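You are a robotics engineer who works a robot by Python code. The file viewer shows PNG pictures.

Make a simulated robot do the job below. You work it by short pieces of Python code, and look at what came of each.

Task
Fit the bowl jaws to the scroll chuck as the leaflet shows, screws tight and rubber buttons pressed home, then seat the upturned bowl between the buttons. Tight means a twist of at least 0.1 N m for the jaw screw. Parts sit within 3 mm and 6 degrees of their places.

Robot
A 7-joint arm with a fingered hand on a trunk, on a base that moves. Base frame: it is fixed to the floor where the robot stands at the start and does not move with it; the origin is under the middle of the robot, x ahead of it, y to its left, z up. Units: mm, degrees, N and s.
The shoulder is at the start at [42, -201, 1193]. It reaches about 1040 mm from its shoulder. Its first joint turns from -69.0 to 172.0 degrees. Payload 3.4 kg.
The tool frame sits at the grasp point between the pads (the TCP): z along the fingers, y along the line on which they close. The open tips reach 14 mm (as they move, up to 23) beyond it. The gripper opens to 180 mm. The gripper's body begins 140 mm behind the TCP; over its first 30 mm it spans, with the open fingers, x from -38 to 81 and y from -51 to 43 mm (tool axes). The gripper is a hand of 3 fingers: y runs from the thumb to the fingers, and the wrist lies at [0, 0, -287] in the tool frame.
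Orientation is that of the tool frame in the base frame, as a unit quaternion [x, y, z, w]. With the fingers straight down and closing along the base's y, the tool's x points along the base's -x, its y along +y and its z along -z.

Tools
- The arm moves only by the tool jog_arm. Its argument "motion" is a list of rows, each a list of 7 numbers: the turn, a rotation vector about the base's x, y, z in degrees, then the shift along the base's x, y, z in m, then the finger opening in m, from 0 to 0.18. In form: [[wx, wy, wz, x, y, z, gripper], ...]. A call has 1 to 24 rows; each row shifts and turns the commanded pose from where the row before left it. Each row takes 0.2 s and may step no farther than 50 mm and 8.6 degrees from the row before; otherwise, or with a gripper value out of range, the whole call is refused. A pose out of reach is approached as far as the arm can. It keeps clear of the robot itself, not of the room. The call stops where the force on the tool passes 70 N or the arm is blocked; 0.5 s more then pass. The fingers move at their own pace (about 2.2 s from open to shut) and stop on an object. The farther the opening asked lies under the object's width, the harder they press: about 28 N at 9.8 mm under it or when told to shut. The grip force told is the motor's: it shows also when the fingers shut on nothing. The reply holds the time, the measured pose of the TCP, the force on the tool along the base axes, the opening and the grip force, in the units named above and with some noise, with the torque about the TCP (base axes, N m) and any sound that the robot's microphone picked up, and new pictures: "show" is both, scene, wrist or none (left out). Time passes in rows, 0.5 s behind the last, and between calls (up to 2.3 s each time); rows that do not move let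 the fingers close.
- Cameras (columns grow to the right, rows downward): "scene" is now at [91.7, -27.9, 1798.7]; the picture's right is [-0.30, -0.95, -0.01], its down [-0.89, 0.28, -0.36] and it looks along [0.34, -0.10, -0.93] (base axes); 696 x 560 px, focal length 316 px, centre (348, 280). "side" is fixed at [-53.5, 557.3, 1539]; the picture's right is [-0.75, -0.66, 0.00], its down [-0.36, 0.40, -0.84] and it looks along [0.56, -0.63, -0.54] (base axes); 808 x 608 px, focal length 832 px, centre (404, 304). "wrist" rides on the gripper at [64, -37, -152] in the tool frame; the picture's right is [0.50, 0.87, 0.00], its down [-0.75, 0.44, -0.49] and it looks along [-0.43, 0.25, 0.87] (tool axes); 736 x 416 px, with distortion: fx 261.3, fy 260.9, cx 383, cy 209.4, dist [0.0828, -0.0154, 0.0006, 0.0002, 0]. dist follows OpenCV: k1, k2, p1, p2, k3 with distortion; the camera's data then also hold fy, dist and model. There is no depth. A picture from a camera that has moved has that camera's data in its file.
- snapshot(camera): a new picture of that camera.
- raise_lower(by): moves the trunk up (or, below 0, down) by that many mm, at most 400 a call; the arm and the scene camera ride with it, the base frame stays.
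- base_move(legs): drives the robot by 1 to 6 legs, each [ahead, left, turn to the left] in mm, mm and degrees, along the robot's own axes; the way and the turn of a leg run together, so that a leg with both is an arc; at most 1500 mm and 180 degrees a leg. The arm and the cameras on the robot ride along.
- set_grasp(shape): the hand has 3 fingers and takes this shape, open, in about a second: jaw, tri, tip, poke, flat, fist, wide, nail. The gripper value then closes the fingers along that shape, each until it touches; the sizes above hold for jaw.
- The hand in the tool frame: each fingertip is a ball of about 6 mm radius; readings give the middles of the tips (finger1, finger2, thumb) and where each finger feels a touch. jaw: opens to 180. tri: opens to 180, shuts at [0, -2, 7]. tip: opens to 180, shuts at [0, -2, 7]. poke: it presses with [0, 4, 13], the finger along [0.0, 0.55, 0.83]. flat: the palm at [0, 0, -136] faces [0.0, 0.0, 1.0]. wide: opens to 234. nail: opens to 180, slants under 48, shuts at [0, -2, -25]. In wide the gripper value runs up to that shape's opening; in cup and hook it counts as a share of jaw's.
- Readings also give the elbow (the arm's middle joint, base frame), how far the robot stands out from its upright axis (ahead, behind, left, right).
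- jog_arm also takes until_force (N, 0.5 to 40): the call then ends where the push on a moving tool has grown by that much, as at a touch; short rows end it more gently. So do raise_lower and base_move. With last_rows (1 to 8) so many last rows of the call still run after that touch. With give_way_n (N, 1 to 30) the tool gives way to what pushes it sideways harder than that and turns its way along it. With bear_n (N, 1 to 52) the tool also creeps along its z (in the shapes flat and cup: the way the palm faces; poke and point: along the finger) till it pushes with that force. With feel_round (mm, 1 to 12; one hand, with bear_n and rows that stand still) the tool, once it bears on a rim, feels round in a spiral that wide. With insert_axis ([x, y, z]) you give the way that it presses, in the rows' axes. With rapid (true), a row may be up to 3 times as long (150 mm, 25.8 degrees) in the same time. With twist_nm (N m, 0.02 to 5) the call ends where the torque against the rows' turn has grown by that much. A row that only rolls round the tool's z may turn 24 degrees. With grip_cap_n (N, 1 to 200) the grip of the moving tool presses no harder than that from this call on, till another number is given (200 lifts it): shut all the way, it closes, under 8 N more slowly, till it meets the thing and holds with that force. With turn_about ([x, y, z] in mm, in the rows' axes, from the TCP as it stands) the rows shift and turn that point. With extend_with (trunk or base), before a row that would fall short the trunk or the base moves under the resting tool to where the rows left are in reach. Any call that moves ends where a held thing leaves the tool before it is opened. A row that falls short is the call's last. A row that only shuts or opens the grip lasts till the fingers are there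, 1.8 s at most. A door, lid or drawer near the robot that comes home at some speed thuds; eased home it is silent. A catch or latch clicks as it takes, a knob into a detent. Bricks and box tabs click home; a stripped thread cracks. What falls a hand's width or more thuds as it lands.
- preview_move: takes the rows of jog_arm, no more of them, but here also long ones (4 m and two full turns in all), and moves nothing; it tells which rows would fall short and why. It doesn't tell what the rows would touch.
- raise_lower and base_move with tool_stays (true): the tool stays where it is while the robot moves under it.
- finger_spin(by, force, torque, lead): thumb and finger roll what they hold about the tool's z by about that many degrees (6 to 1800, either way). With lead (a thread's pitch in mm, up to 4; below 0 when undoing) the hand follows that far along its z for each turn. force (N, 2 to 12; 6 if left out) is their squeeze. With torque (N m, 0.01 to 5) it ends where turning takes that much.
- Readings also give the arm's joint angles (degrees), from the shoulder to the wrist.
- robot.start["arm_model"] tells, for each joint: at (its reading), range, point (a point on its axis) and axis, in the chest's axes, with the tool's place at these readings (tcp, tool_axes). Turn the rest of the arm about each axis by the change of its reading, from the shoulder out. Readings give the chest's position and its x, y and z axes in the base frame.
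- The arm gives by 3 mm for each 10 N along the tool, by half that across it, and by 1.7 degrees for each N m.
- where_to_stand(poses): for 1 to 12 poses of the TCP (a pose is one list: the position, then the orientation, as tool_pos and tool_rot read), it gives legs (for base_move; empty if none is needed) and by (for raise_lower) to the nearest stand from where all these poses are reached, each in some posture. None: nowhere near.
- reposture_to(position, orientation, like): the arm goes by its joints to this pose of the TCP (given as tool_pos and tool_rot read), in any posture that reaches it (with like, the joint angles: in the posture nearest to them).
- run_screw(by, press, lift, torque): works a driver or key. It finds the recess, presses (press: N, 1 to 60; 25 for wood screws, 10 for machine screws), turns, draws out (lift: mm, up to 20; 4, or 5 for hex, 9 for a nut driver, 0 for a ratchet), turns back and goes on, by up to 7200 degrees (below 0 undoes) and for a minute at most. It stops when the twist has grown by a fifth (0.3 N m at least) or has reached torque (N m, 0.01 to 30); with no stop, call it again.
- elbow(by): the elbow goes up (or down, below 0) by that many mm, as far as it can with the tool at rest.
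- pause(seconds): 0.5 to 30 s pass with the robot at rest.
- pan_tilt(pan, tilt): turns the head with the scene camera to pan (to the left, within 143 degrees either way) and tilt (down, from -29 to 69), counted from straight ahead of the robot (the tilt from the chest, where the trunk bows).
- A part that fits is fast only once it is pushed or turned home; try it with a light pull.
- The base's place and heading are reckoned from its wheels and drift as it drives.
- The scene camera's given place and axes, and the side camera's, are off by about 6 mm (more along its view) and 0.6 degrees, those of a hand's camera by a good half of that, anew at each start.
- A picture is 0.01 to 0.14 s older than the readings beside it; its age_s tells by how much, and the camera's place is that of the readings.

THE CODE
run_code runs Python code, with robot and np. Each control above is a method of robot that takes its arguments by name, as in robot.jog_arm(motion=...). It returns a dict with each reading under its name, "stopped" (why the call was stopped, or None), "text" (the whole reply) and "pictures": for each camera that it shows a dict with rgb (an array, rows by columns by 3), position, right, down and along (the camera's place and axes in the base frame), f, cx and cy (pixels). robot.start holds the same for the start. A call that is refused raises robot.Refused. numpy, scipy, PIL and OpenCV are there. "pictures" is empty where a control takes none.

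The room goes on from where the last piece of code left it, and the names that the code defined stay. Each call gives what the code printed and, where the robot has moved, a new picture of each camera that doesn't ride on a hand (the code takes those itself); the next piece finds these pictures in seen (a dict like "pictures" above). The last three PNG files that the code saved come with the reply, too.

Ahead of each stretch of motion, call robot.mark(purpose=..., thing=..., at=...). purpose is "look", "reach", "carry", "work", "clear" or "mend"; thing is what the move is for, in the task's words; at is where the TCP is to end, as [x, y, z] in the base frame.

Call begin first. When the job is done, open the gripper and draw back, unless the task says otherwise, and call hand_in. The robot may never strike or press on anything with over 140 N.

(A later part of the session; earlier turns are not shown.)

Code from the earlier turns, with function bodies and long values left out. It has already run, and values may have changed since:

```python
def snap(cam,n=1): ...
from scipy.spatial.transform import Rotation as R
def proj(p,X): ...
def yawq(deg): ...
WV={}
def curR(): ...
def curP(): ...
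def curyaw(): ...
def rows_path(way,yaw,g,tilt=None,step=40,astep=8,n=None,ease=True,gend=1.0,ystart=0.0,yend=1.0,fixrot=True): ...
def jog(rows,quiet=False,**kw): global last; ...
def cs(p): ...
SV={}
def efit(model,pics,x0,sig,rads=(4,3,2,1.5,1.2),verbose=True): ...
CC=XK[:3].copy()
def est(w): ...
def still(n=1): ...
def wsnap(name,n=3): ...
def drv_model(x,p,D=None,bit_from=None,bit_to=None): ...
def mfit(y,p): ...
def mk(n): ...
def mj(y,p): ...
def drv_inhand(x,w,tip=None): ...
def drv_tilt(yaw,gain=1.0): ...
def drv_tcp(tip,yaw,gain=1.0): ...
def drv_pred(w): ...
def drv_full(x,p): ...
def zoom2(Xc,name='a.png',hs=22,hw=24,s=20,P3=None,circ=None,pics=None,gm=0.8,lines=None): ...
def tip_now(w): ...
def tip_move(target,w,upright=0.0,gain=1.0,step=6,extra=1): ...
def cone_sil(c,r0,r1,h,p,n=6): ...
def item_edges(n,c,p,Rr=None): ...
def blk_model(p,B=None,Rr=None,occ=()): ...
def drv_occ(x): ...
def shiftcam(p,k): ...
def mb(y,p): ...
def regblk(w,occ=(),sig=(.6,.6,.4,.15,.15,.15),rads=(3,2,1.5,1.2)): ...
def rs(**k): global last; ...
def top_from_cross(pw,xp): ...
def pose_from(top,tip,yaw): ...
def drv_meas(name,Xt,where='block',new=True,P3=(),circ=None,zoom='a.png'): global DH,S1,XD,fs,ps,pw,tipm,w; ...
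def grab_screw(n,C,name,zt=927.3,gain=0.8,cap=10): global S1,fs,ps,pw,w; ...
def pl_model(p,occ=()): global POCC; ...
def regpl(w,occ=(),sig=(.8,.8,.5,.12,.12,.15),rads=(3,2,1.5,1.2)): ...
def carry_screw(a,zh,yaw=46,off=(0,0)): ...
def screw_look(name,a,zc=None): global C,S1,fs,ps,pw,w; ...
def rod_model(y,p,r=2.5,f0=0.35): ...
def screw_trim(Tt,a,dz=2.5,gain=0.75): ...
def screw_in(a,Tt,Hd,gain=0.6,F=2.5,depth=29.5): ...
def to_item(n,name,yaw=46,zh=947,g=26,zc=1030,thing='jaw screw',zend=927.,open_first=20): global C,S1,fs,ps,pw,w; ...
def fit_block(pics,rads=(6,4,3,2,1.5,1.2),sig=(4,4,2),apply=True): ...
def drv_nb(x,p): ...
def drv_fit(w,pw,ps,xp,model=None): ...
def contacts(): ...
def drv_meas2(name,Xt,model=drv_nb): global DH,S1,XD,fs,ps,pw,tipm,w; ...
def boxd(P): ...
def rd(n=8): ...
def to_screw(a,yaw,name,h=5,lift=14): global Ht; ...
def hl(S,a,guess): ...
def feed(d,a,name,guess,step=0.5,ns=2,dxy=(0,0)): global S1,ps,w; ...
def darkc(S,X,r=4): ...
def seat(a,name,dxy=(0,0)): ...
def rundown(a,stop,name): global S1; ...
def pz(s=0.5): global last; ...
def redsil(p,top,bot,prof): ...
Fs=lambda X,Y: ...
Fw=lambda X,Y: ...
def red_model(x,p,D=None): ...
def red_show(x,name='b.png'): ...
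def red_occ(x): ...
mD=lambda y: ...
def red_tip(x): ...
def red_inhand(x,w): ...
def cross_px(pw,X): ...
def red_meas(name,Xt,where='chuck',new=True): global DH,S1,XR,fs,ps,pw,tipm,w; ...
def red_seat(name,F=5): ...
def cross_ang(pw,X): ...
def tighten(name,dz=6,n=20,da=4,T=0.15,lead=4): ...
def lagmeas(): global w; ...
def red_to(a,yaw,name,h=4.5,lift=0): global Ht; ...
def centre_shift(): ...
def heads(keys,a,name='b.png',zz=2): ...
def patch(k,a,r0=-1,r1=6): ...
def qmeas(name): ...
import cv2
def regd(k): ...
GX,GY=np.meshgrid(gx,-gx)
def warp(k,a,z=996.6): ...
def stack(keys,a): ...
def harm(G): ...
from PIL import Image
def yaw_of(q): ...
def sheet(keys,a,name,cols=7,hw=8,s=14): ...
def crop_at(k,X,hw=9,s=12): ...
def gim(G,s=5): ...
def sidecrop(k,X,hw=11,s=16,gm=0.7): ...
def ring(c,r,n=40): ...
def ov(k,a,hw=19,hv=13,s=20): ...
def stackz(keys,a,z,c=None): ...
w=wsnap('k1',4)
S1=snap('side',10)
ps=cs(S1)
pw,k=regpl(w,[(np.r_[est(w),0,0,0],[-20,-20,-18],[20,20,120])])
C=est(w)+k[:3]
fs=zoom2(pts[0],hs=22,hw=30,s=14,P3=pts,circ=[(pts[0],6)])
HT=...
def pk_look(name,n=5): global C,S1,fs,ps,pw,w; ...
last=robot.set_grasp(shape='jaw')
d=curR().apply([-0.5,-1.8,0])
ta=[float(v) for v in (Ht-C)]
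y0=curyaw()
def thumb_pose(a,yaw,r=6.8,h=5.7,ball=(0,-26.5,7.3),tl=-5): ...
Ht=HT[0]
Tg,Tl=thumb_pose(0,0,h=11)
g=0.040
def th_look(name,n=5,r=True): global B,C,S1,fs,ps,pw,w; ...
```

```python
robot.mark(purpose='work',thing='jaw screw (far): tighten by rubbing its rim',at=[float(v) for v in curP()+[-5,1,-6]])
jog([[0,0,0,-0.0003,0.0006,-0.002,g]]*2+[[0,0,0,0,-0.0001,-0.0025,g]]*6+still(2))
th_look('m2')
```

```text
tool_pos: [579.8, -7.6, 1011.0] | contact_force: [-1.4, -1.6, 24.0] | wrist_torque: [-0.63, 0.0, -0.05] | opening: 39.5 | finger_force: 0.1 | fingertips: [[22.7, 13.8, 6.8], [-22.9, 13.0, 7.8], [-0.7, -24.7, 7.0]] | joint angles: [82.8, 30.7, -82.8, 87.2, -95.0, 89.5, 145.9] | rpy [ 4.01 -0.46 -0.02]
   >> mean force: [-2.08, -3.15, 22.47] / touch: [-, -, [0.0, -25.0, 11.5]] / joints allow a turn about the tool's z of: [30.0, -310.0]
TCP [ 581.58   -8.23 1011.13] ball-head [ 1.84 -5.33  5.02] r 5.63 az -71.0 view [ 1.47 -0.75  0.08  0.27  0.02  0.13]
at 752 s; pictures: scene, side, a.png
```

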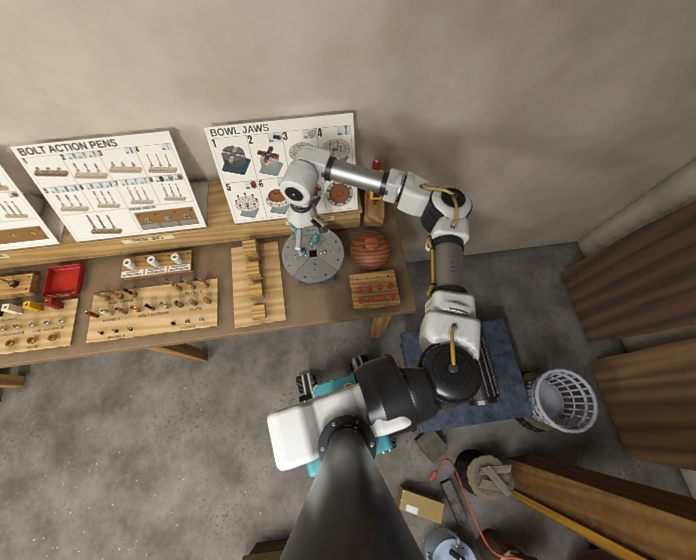

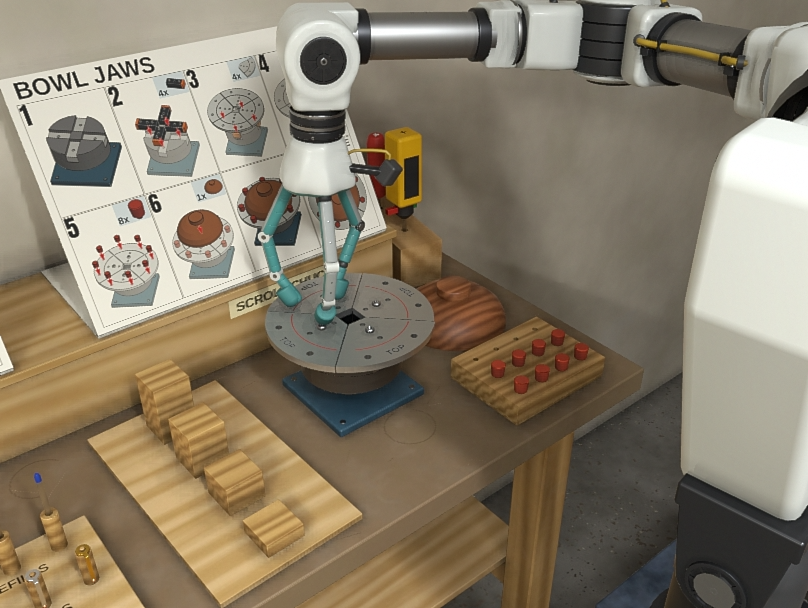

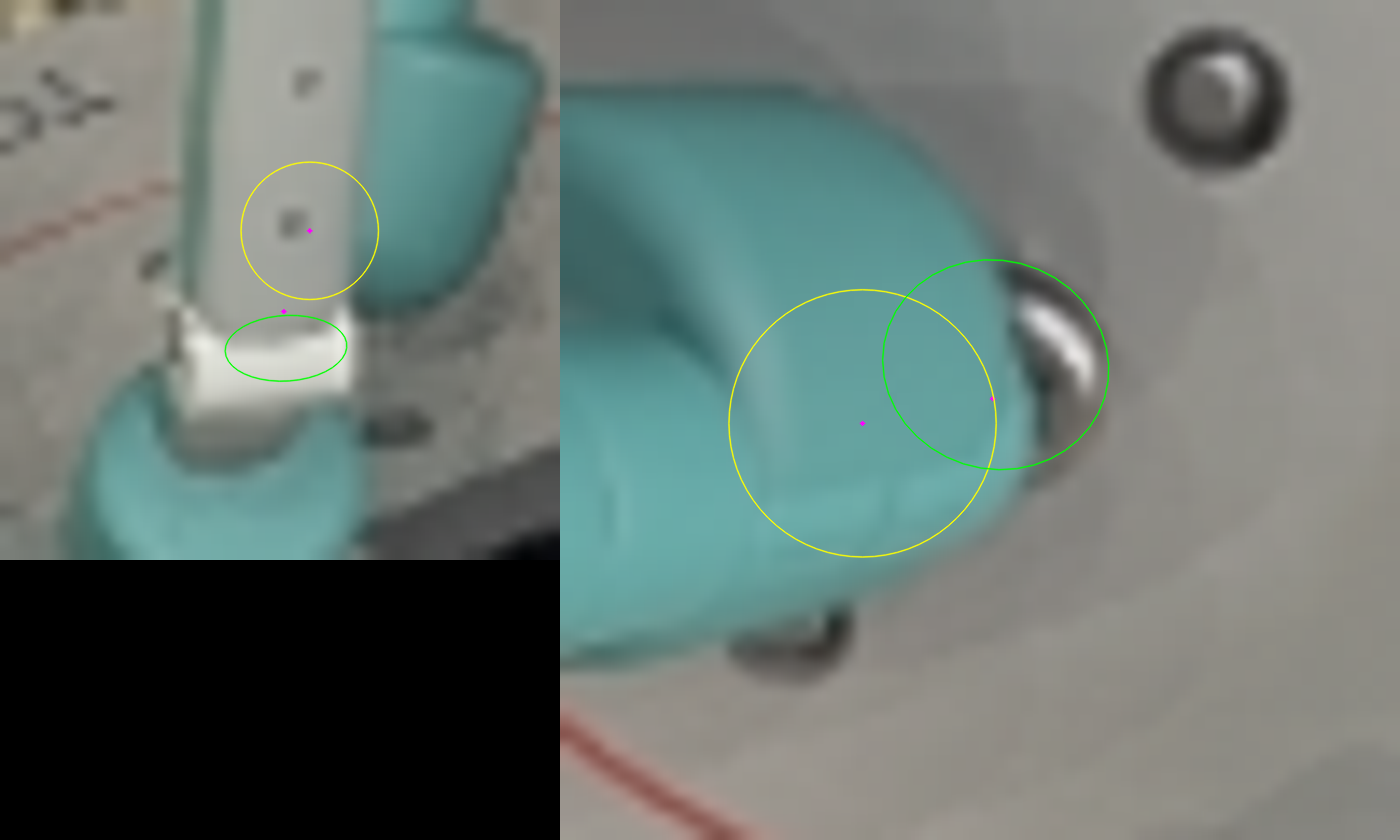

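```python
def chuck_shift(S):
    p=cs(S); P_,T_,v=pl_model(p,[(np.r_[curP(),0,0,0],[-70,-70,-20],[70,70,200])])
    m=lambda x,p_:(R.from_euler('z',x[2],degrees=True).apply(P_-np.r_[CC[:2],0])+np.r_[CC[:2],0]+[x[0],x[1],0],T_,v)
    return efit(m,[p],np.zeros(3),[2,2,1],rads=(3,2,1.5,1.2),verbose=False)
print('chuck',chuck_shift(S1))
jog([[0,0,0,0,0,-0.0022,g]]*2+[[0,0,0,-0.001,0,0,g]]*3+still(3))
th_look('m3'); print('chuck',chuck_shift(S1))
```

```text
chuck [-0.1  -0.03  0.01]
tool_pos: [580.6, -5.4, 1010.6] | contact_force: [2.7, -0.9, 31.7] | wrist_torque: [-0.8, -0.08, 0.07] | opening: 39.4 | finger_force: 0.1 | fingertips: [[22.7, 13.8, 6.8], [-22.9, 13.0, 7.8], [-0.2, -26.4, 6.7]] | joint angles: [82.8, 30.7, -82.9, 87.6, -95.4, 89.4, 146.1] | rpy [ 3.78 -0.92  0.2 ]
   >> mean force: [1.67, -1.2, 31.35] / touch: [-, -, [0.0, -26.6, 12.6]] / joints allow a turn about the tool's z of: [20.0, -310.0]
TCP [ 581.71   -6.83 1010.88] ball-head [ 1.64 -5.67  5.06] r 5.91 az -73.9 view [ 0.93 -1.14 -0.35  0.26  0.15  0.16]
chuck [-0.1  -0.02  0.01]
at 754 s; pictures: scene, side, a.png
```

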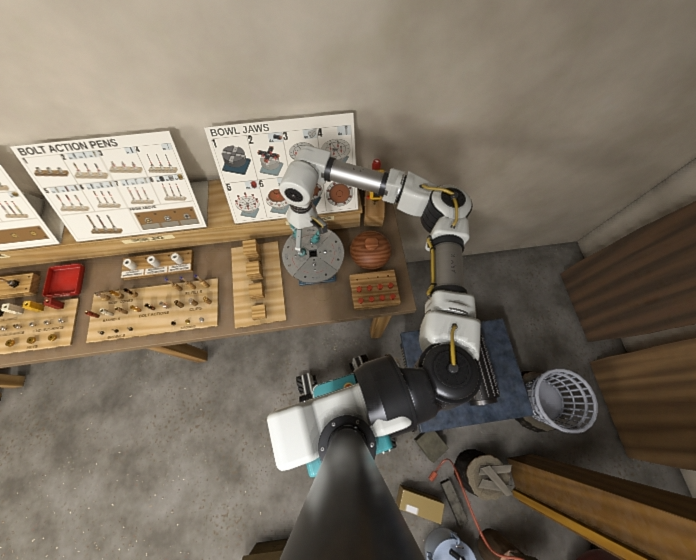

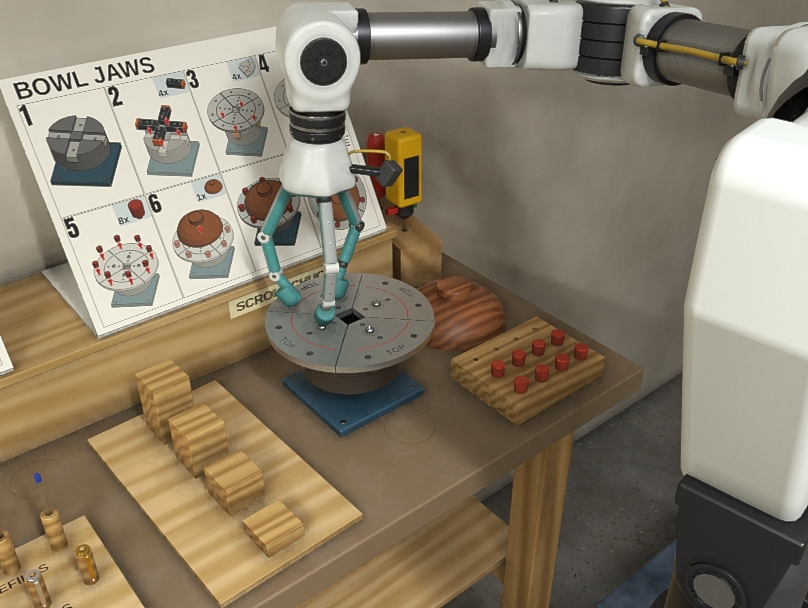

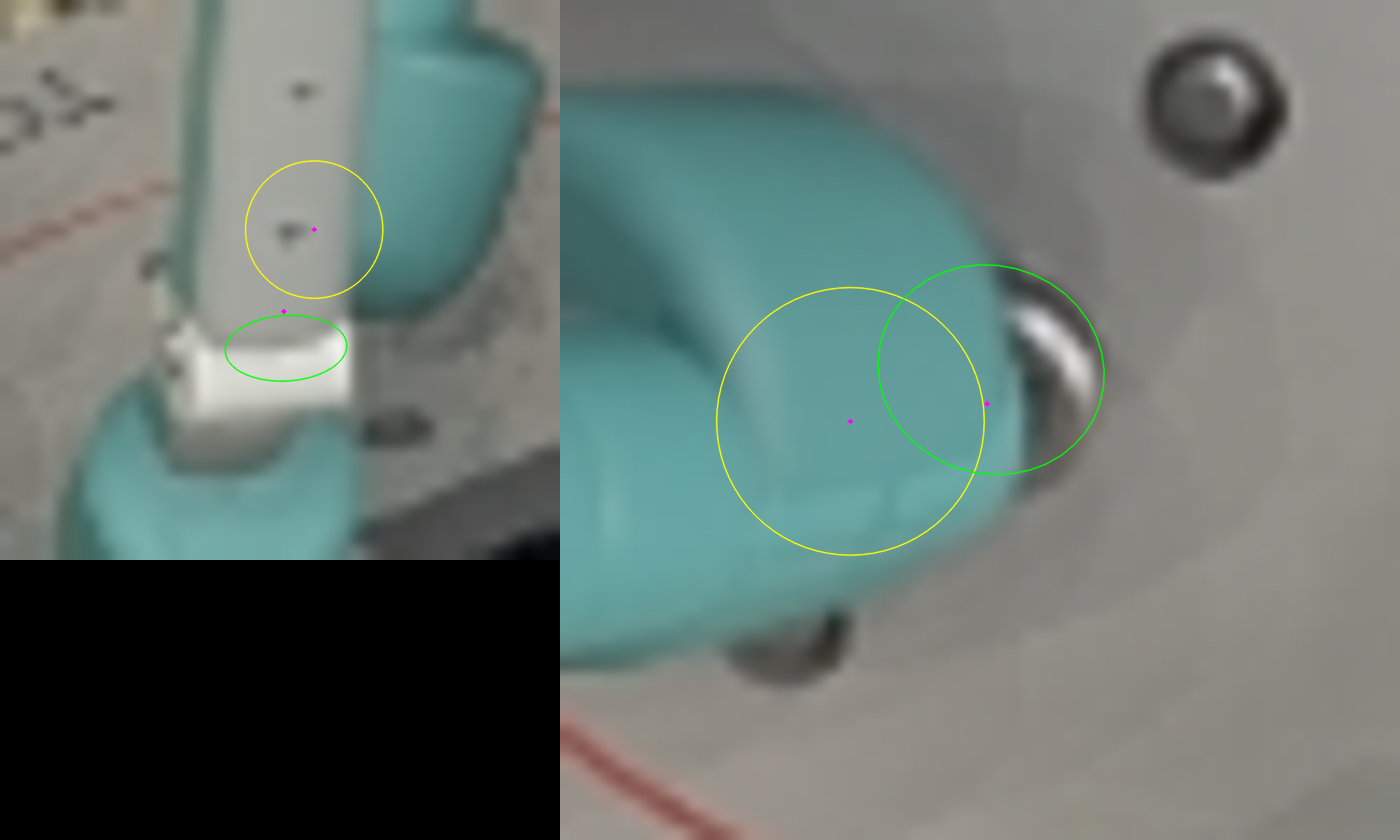

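```python
jog([[0,0,0,-0.00125,0,-0.0004,g]]*4+still(3))
th_look('m4'); print('chuck',chuck_shift(S1))
```

```text
tool_pos: [578.9, -8.1, 1011.4] | contact_force: [9.4, -1.0, 35.7] | wrist_torque: [-0.89, -0.14, 0.23] | opening: 38.8 | finger_force: 0.0 | fingertips: [[22.7, 13.8, 6.8], [-22.9, 13.0, 7.8], [-0.6, -24.2, 7.4]] | joint angles: [82.8, 31.1, -82.8, 88.6, -95.7, 89.3, 146.5] | rpy [ 3.89 -1.28  0.42]
   >> mean force: [9.08, -1.41, 34.05] / touch: [-, -, [-0.3, -24.8, 12.7]] / joints allow a turn about the tool's z of: [20.0, -310.0]
TCP [ 579.97   -8.19 1011.43] ball-head [ 0.44 -4.77  5.02] r 4.79 az -84.7 view [ 0.95 -0.39  0.2   0.28  0.06  0.17]
chuck [-0.09 -0.02  0.01]
at 756 s; pictures: scene, side, a.png
```

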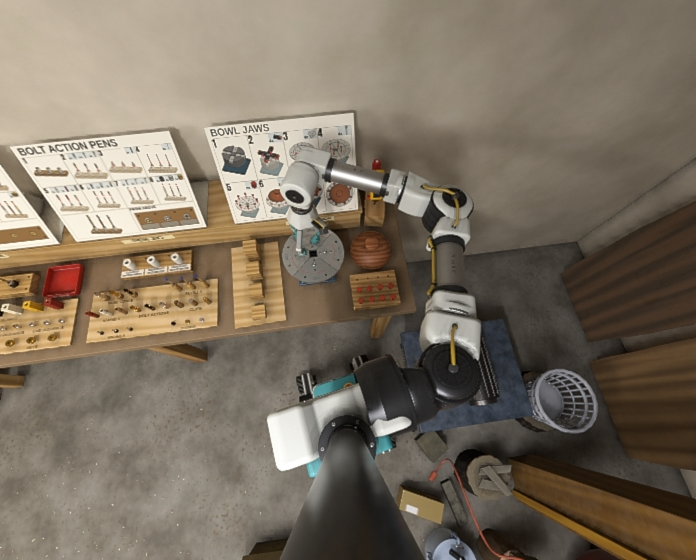

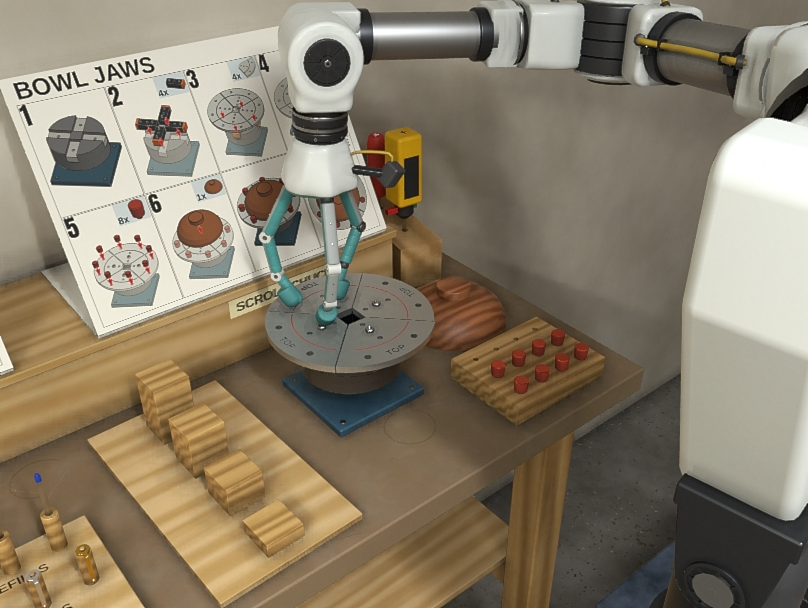

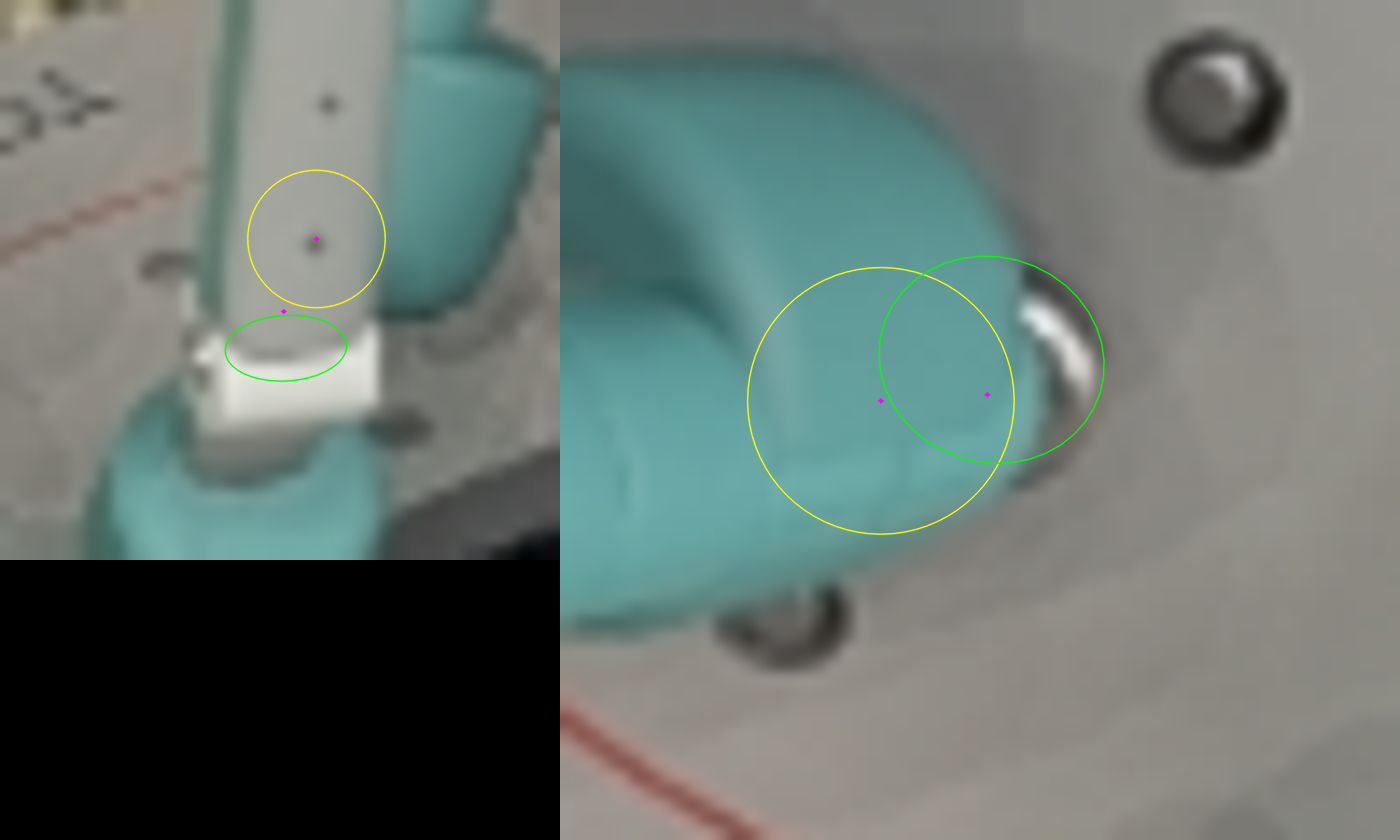

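```python
jog([[0,0,0,-0.00125,0,-0.0004,g]]*4+still(3))
th_look('m5'); print('chuck',chuck_shift(S1))
```

```text
tool_pos: [572.4, -6.0, 1008.5] | contact_force: [7.8, -0.8, 32.2] | wrist_torque: [-0.94, -0.13, 0.26] | opening: 40.9 | finger_force: 0.0 | fingertips: [[22.7, 13.8, 6.8], [-22.9, 13.0, 7.8], [0.5, -28.0, 7.2]] | joint angles: [82.6, 31.3, -83.0, 89.5, -95.8, 89.4, 147.1] | rpy [ 3.66 -1.16  0.54]
   >> mean force: [7.47, -0.46, 32.58] / touch: [-, -, [2.0, -30.7, 14.4]] / joints allow a turn about the tool's z of: [20.0, -310.0]
TCP [ 573.61   -7.08 1008.84] ball-head [-6.95 -7.51  2.46] r 10.23 az -132.8 view [ 0.45 -1.09  0.06  0.21  0.07  0.16]
chuck [-0.11 -0.02  0.01]
at 758 s; pictures: scene, side, a.png
```

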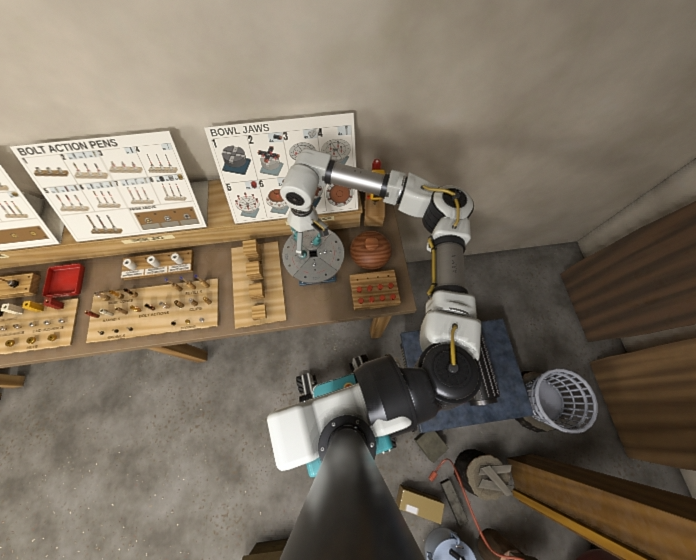

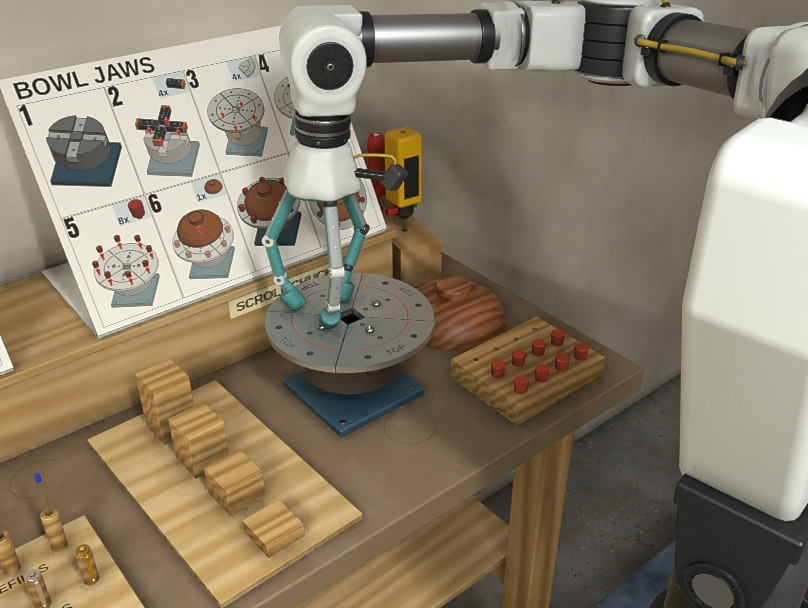

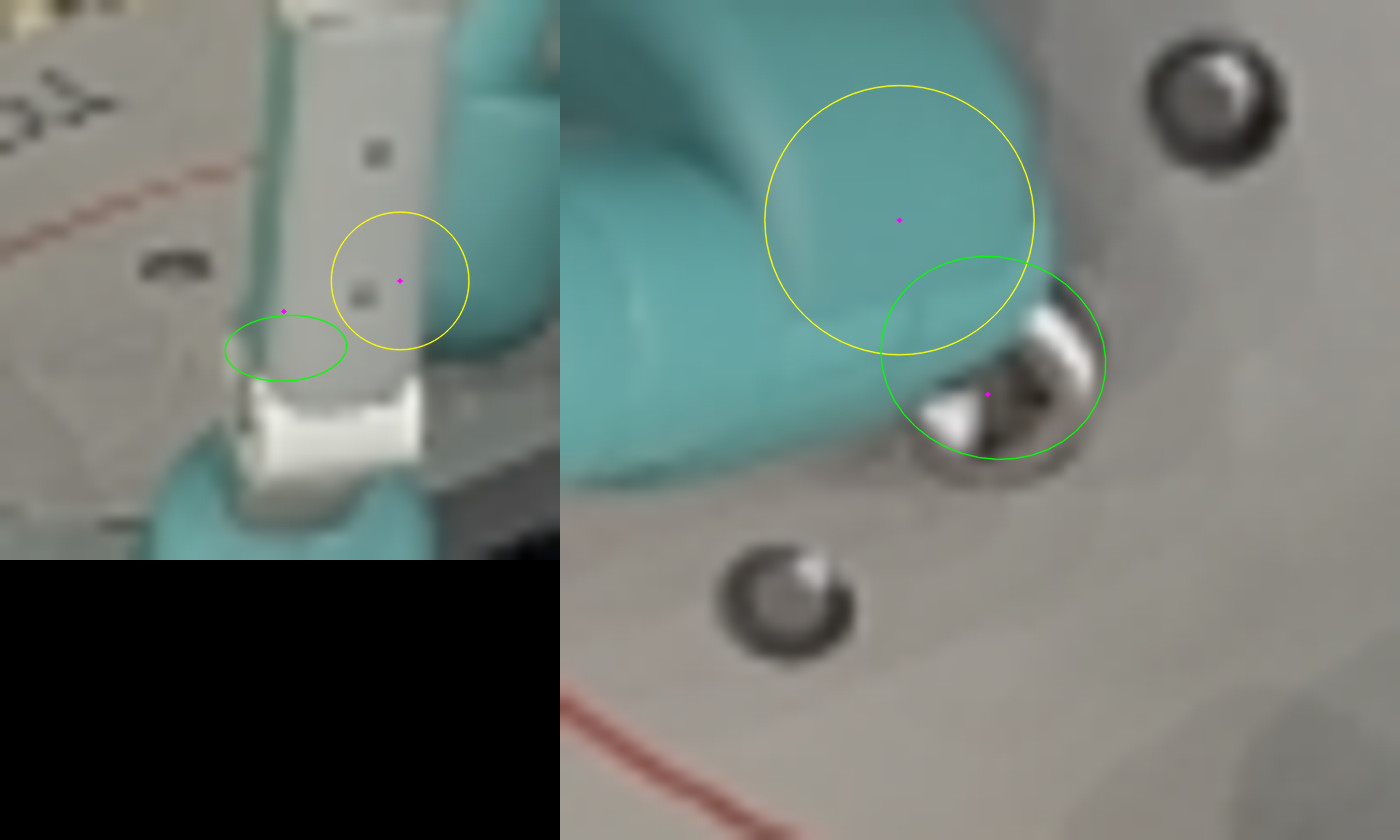

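```python
robot.mark(purpose='clear',thing='jaw screw (far)',at=[float(v) for v in curP()+[4,-6,10]])
jog([[0,0,0,0.003,0,0.009,g]]*2+[[0,0,0,0.002,-0.003,0.005,g]]*2+still(1))
th_look('m6',n=10)
def rect(p,a,z=996.9,hw=7):
    X=np.stack([HT[a][0]+GX,HT[a][1]+GY,np.full_like(GX,z)],-1); uv=proj(p,X.reshape(-1,3)).reshape(*GX.shape,2)-0.5
    I=cv2.remap(p['rgb'].astype(np.float32),uv[...,0].astype(np.float32),uv[...,1].astype(np.float32),cv2.INTER_CUBIC)
    G=I.mean(2); return G/np.median(G[np.hypot(GX,GY)>6])
def regk(k,r=42): return regpl(WV[k],[(np.r_[est(WV[k]),0,0,0],[-r,-r,-18],[r,r,120])])[0]
ims=[]
for k in ['k1','k2','k4','k6','k7','m6']:
    G=rect(regk(k),0); print(k,harm(G)); ims.append(gim(G*0.8,3))
for k in ['k1','m1','m2','m4','m5','m6']:
    G=rect(regk(k),270); print(k,270,harm(G)); ims.append(gim(G*0.8,3))
S=Image.new('L',(213*6,213*2))
for i,im in enumerate(ims): S.paste(im,(213*(i%6),213*(i//6)))
S.save('b.png')
Sl=snap('side',10); Image.fromarray(Sl['rgb'][30:150,245:345].astype(np.uint8)).resize((800,960),Image.LANCZOS).save('c.png')
```

```text
tool_pos: [578.8, -13.4, 1020.7] | contact_force: [-0.7, 0.5, 0.2] | wrist_torque: [0.02, 0.01, 0.0] | opening: 39.1 | finger_force: 0.1 | fingertips: [[22.7, 13.8, 6.8], [-22.9, 13.0, 7.8], [-0.3, -26.5, 7.5]] | joint angles: [83.0, 32.3, -81.9, 88.9, -94.0, 90.0, 145.8] | rpy [ 4.7  -0.12  0.22]
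   >> joints allow a turn about the tool's z of: [20.0, -310.0]
TCP [ 579.37  -13.81 1020.21] ball-head [ -0.71 -12.56  13.16] r 12.58 az -93.2 view [ 0.16 -0.57 -0.54  0.18  0.05  0.08]
k1 (np.float64(-40.6), np.float64(0.03))
k2 (np.float64(-40.6), np.float64(0.049))
k4 (np.float64(-41.9), np.float64(0.036))
k6 (np.float64(-39.2), np.float64(0.032))
k7 (np.float64(-41.5), np.float64(0.035))
m6 (np.float64(26.0), np.float64(0.112))
k1 270 (np.float64(-42.2), np.float64(0.028))
m1 270 (np.float64(-44.9), np.float64(0.043))
m2 270 (np.float64(-44.0), np.float64(0.056))
m4 270 (np.float64(44.6), np.float64(0.059))
m5 270 (np.float64(44.1), np.float64(0.05))
m6 270 (np.float64(-44.6), np.float64(0.052))
at 759 s; pictures: scene, side, a.png, b.png, c.png
```

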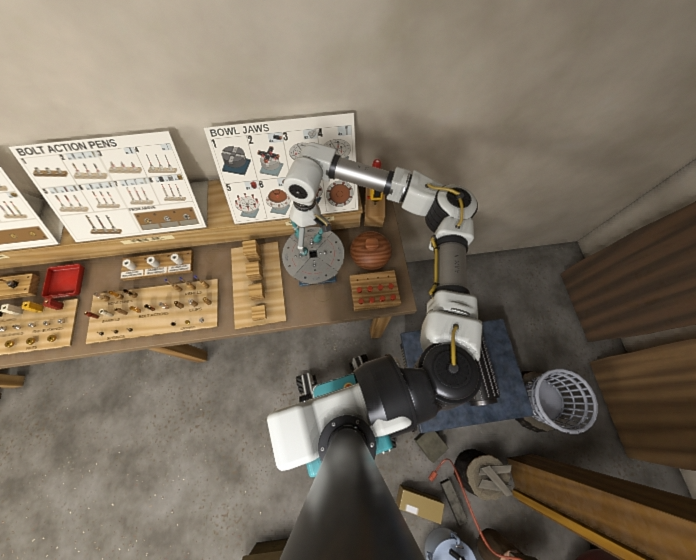

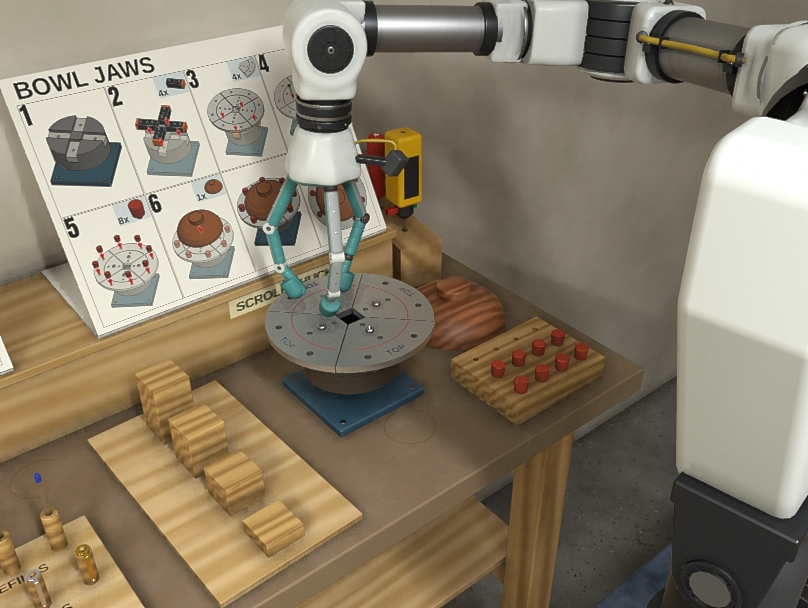

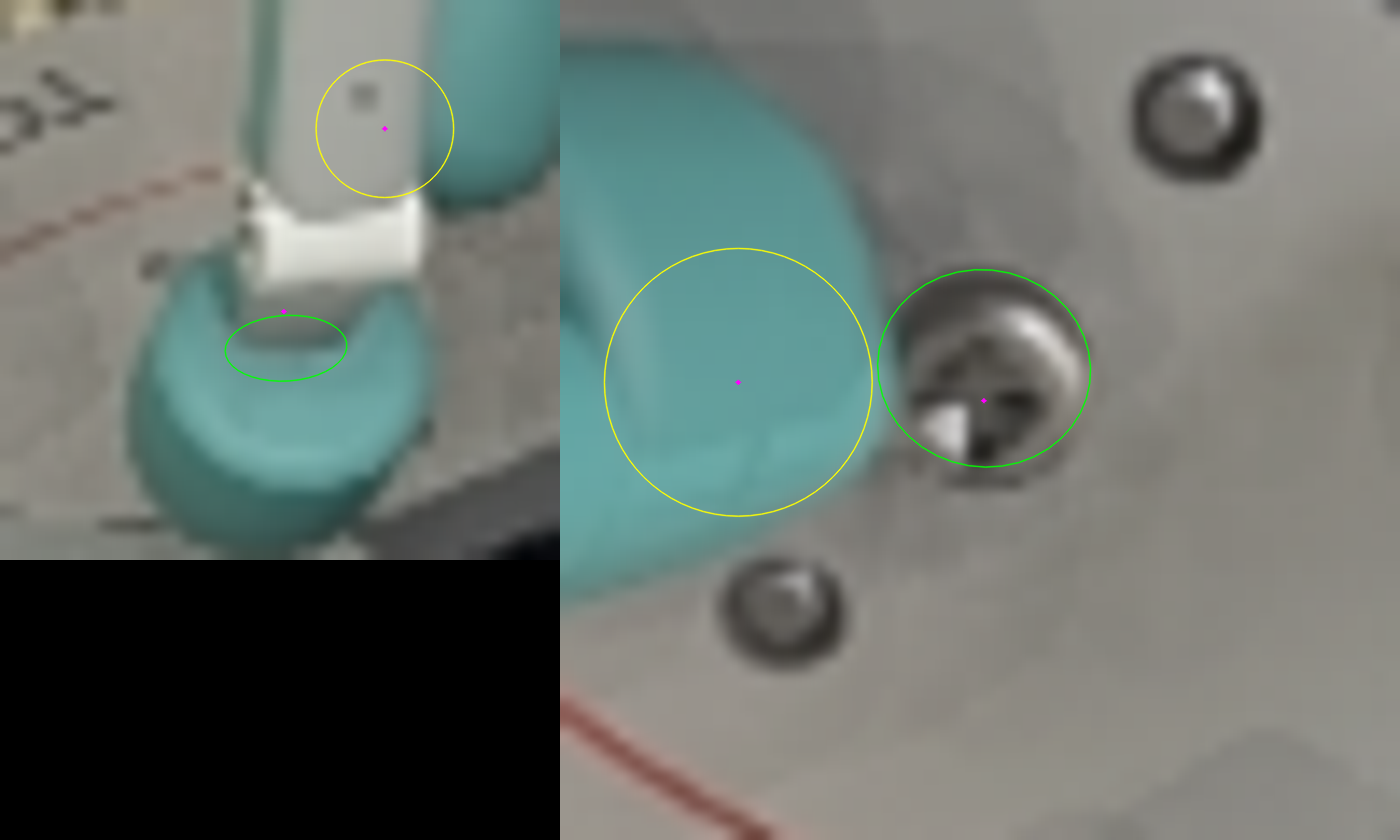

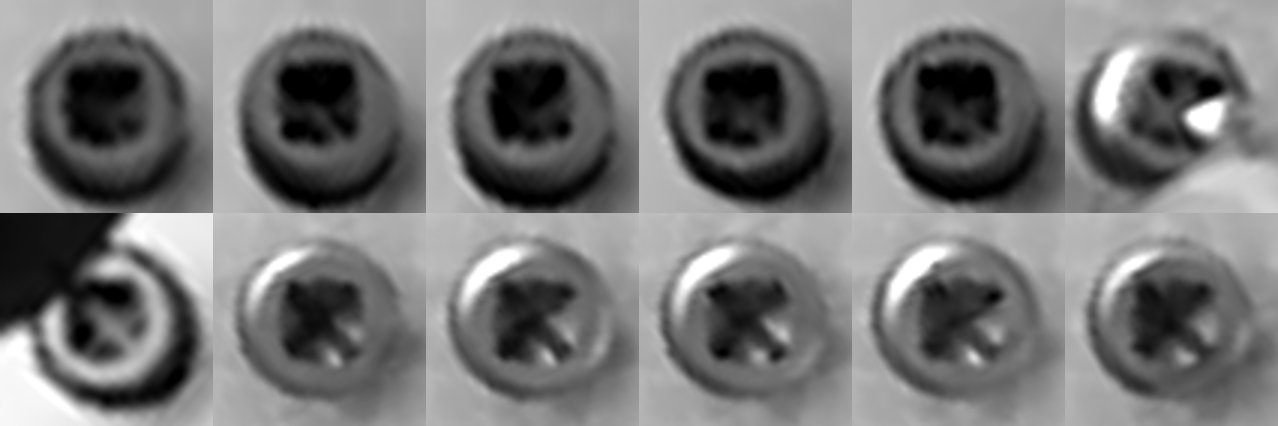

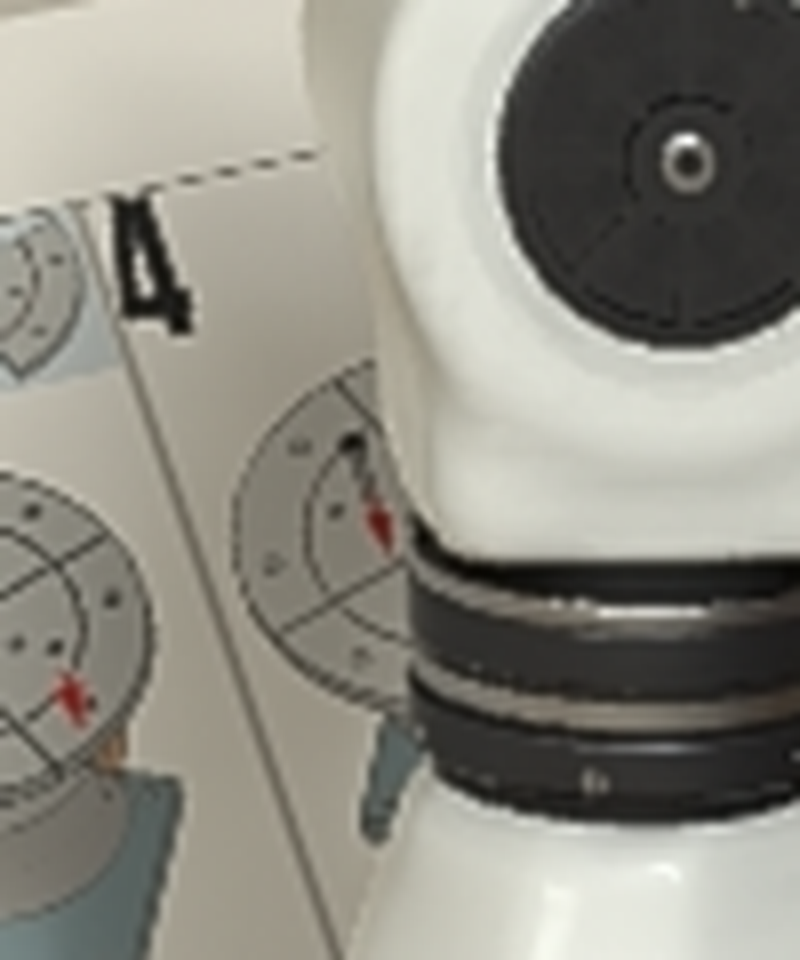

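```python
robot.mark(purpose='look',thing='a driver that fits the jaw screws',at=[float(v) for v in curP()])
r=robot.pan_tilt(pan=55,tilt=45); last=r
sc=snap('scene',6); Image.fromarray(sc['rgb'].astype(np.uint8)).resize((1392,1120),Image.LANCZOS).save('a.png')
```

```text
at 761 s; pictures: scene, side, a.png
```

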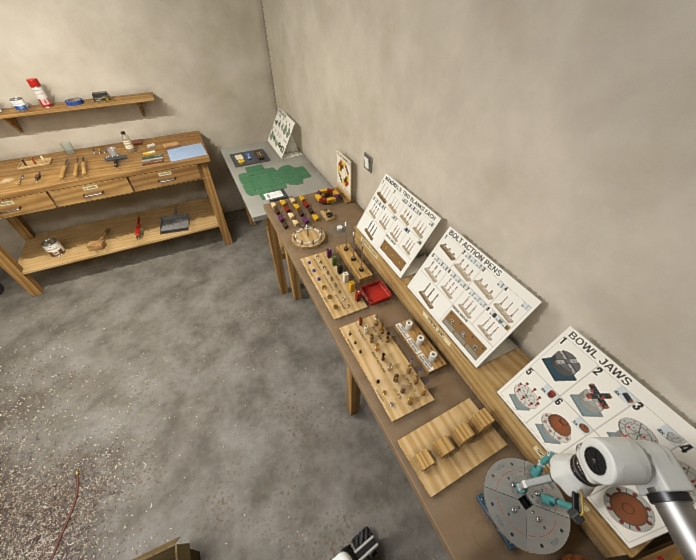

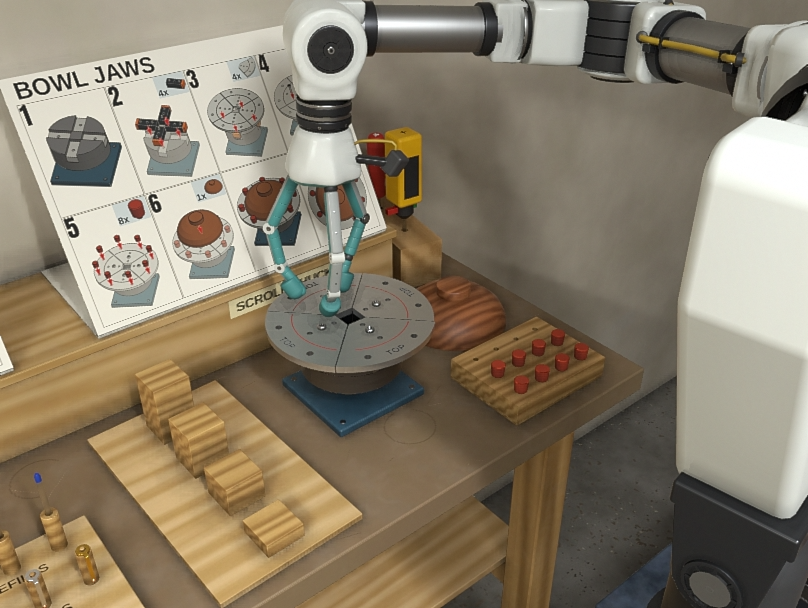

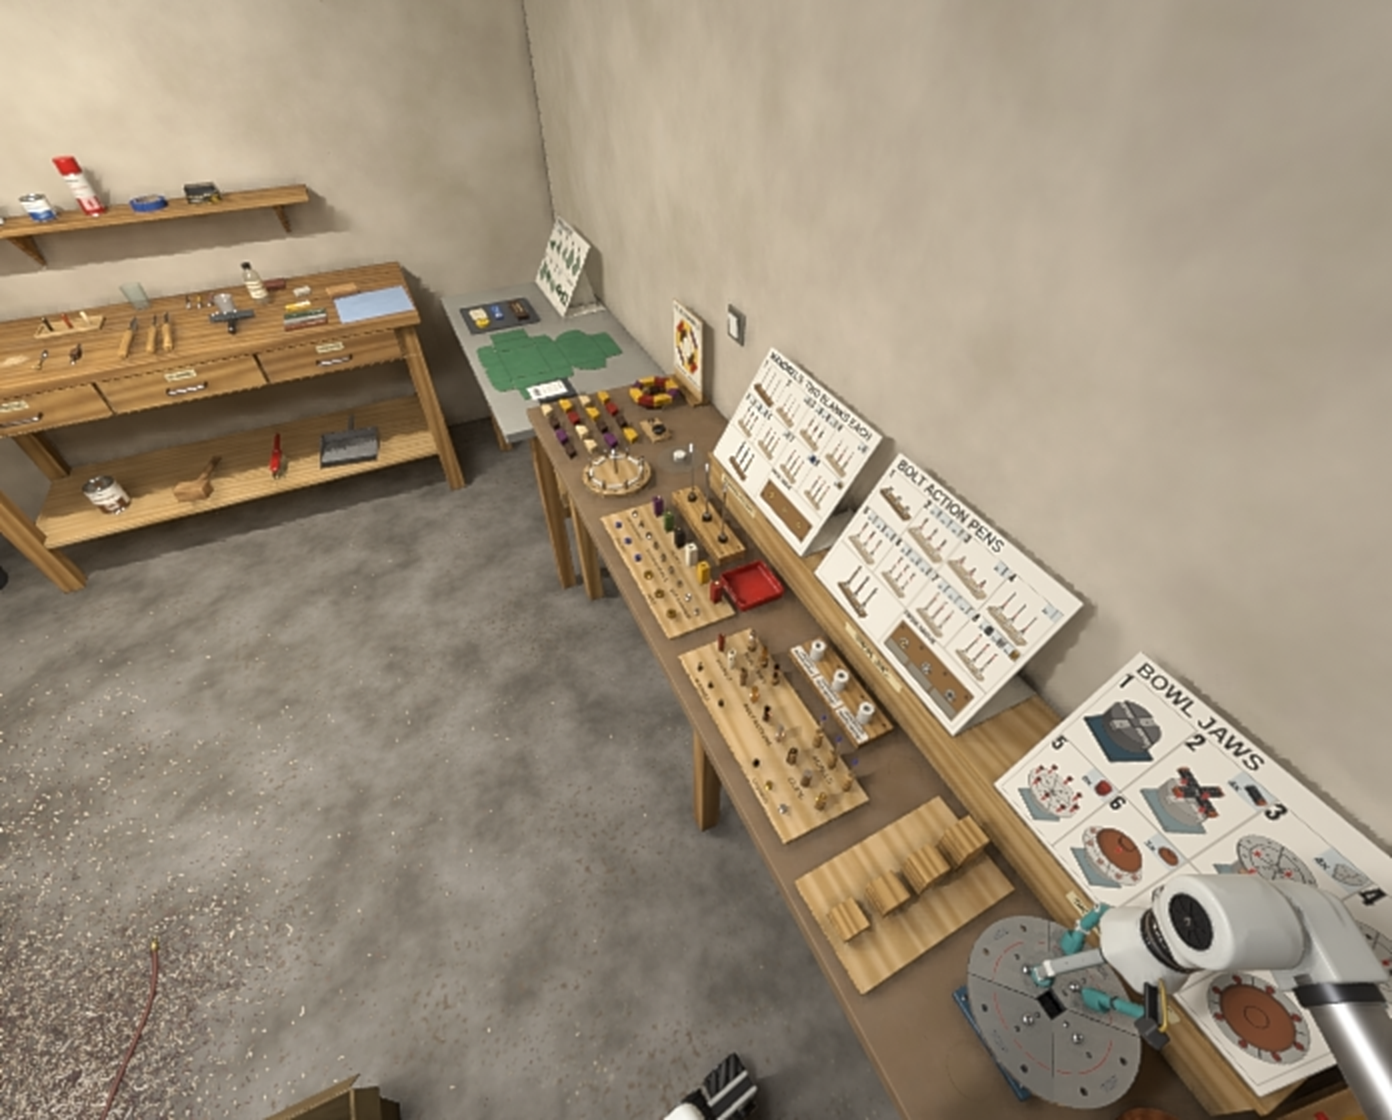

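```python
robot.mark(purpose='work',thing='jaw screw (far): tighten by rubbing its rim',at=[float(v) for v in curP()+[1,8,-9]])
d=np.array([1.9,-5.3,8.5])-(B-Ht); print(d)
jog([[0,0,0,*map(float,d/2000),g]]*2+still(1),quiet=True)
th_look('m7')
```

```text
[ 2.61  7.26 -4.66]
TCP [ 581.46   -6.44 1015.86] ball-head [ 0.43 -4.87  9.84] r 4.89 az -84.9 view [ 0.12 -1.1   0.69  0.23  0.04  0.13]
at 762 s; pictures: scene, side, a.png
```

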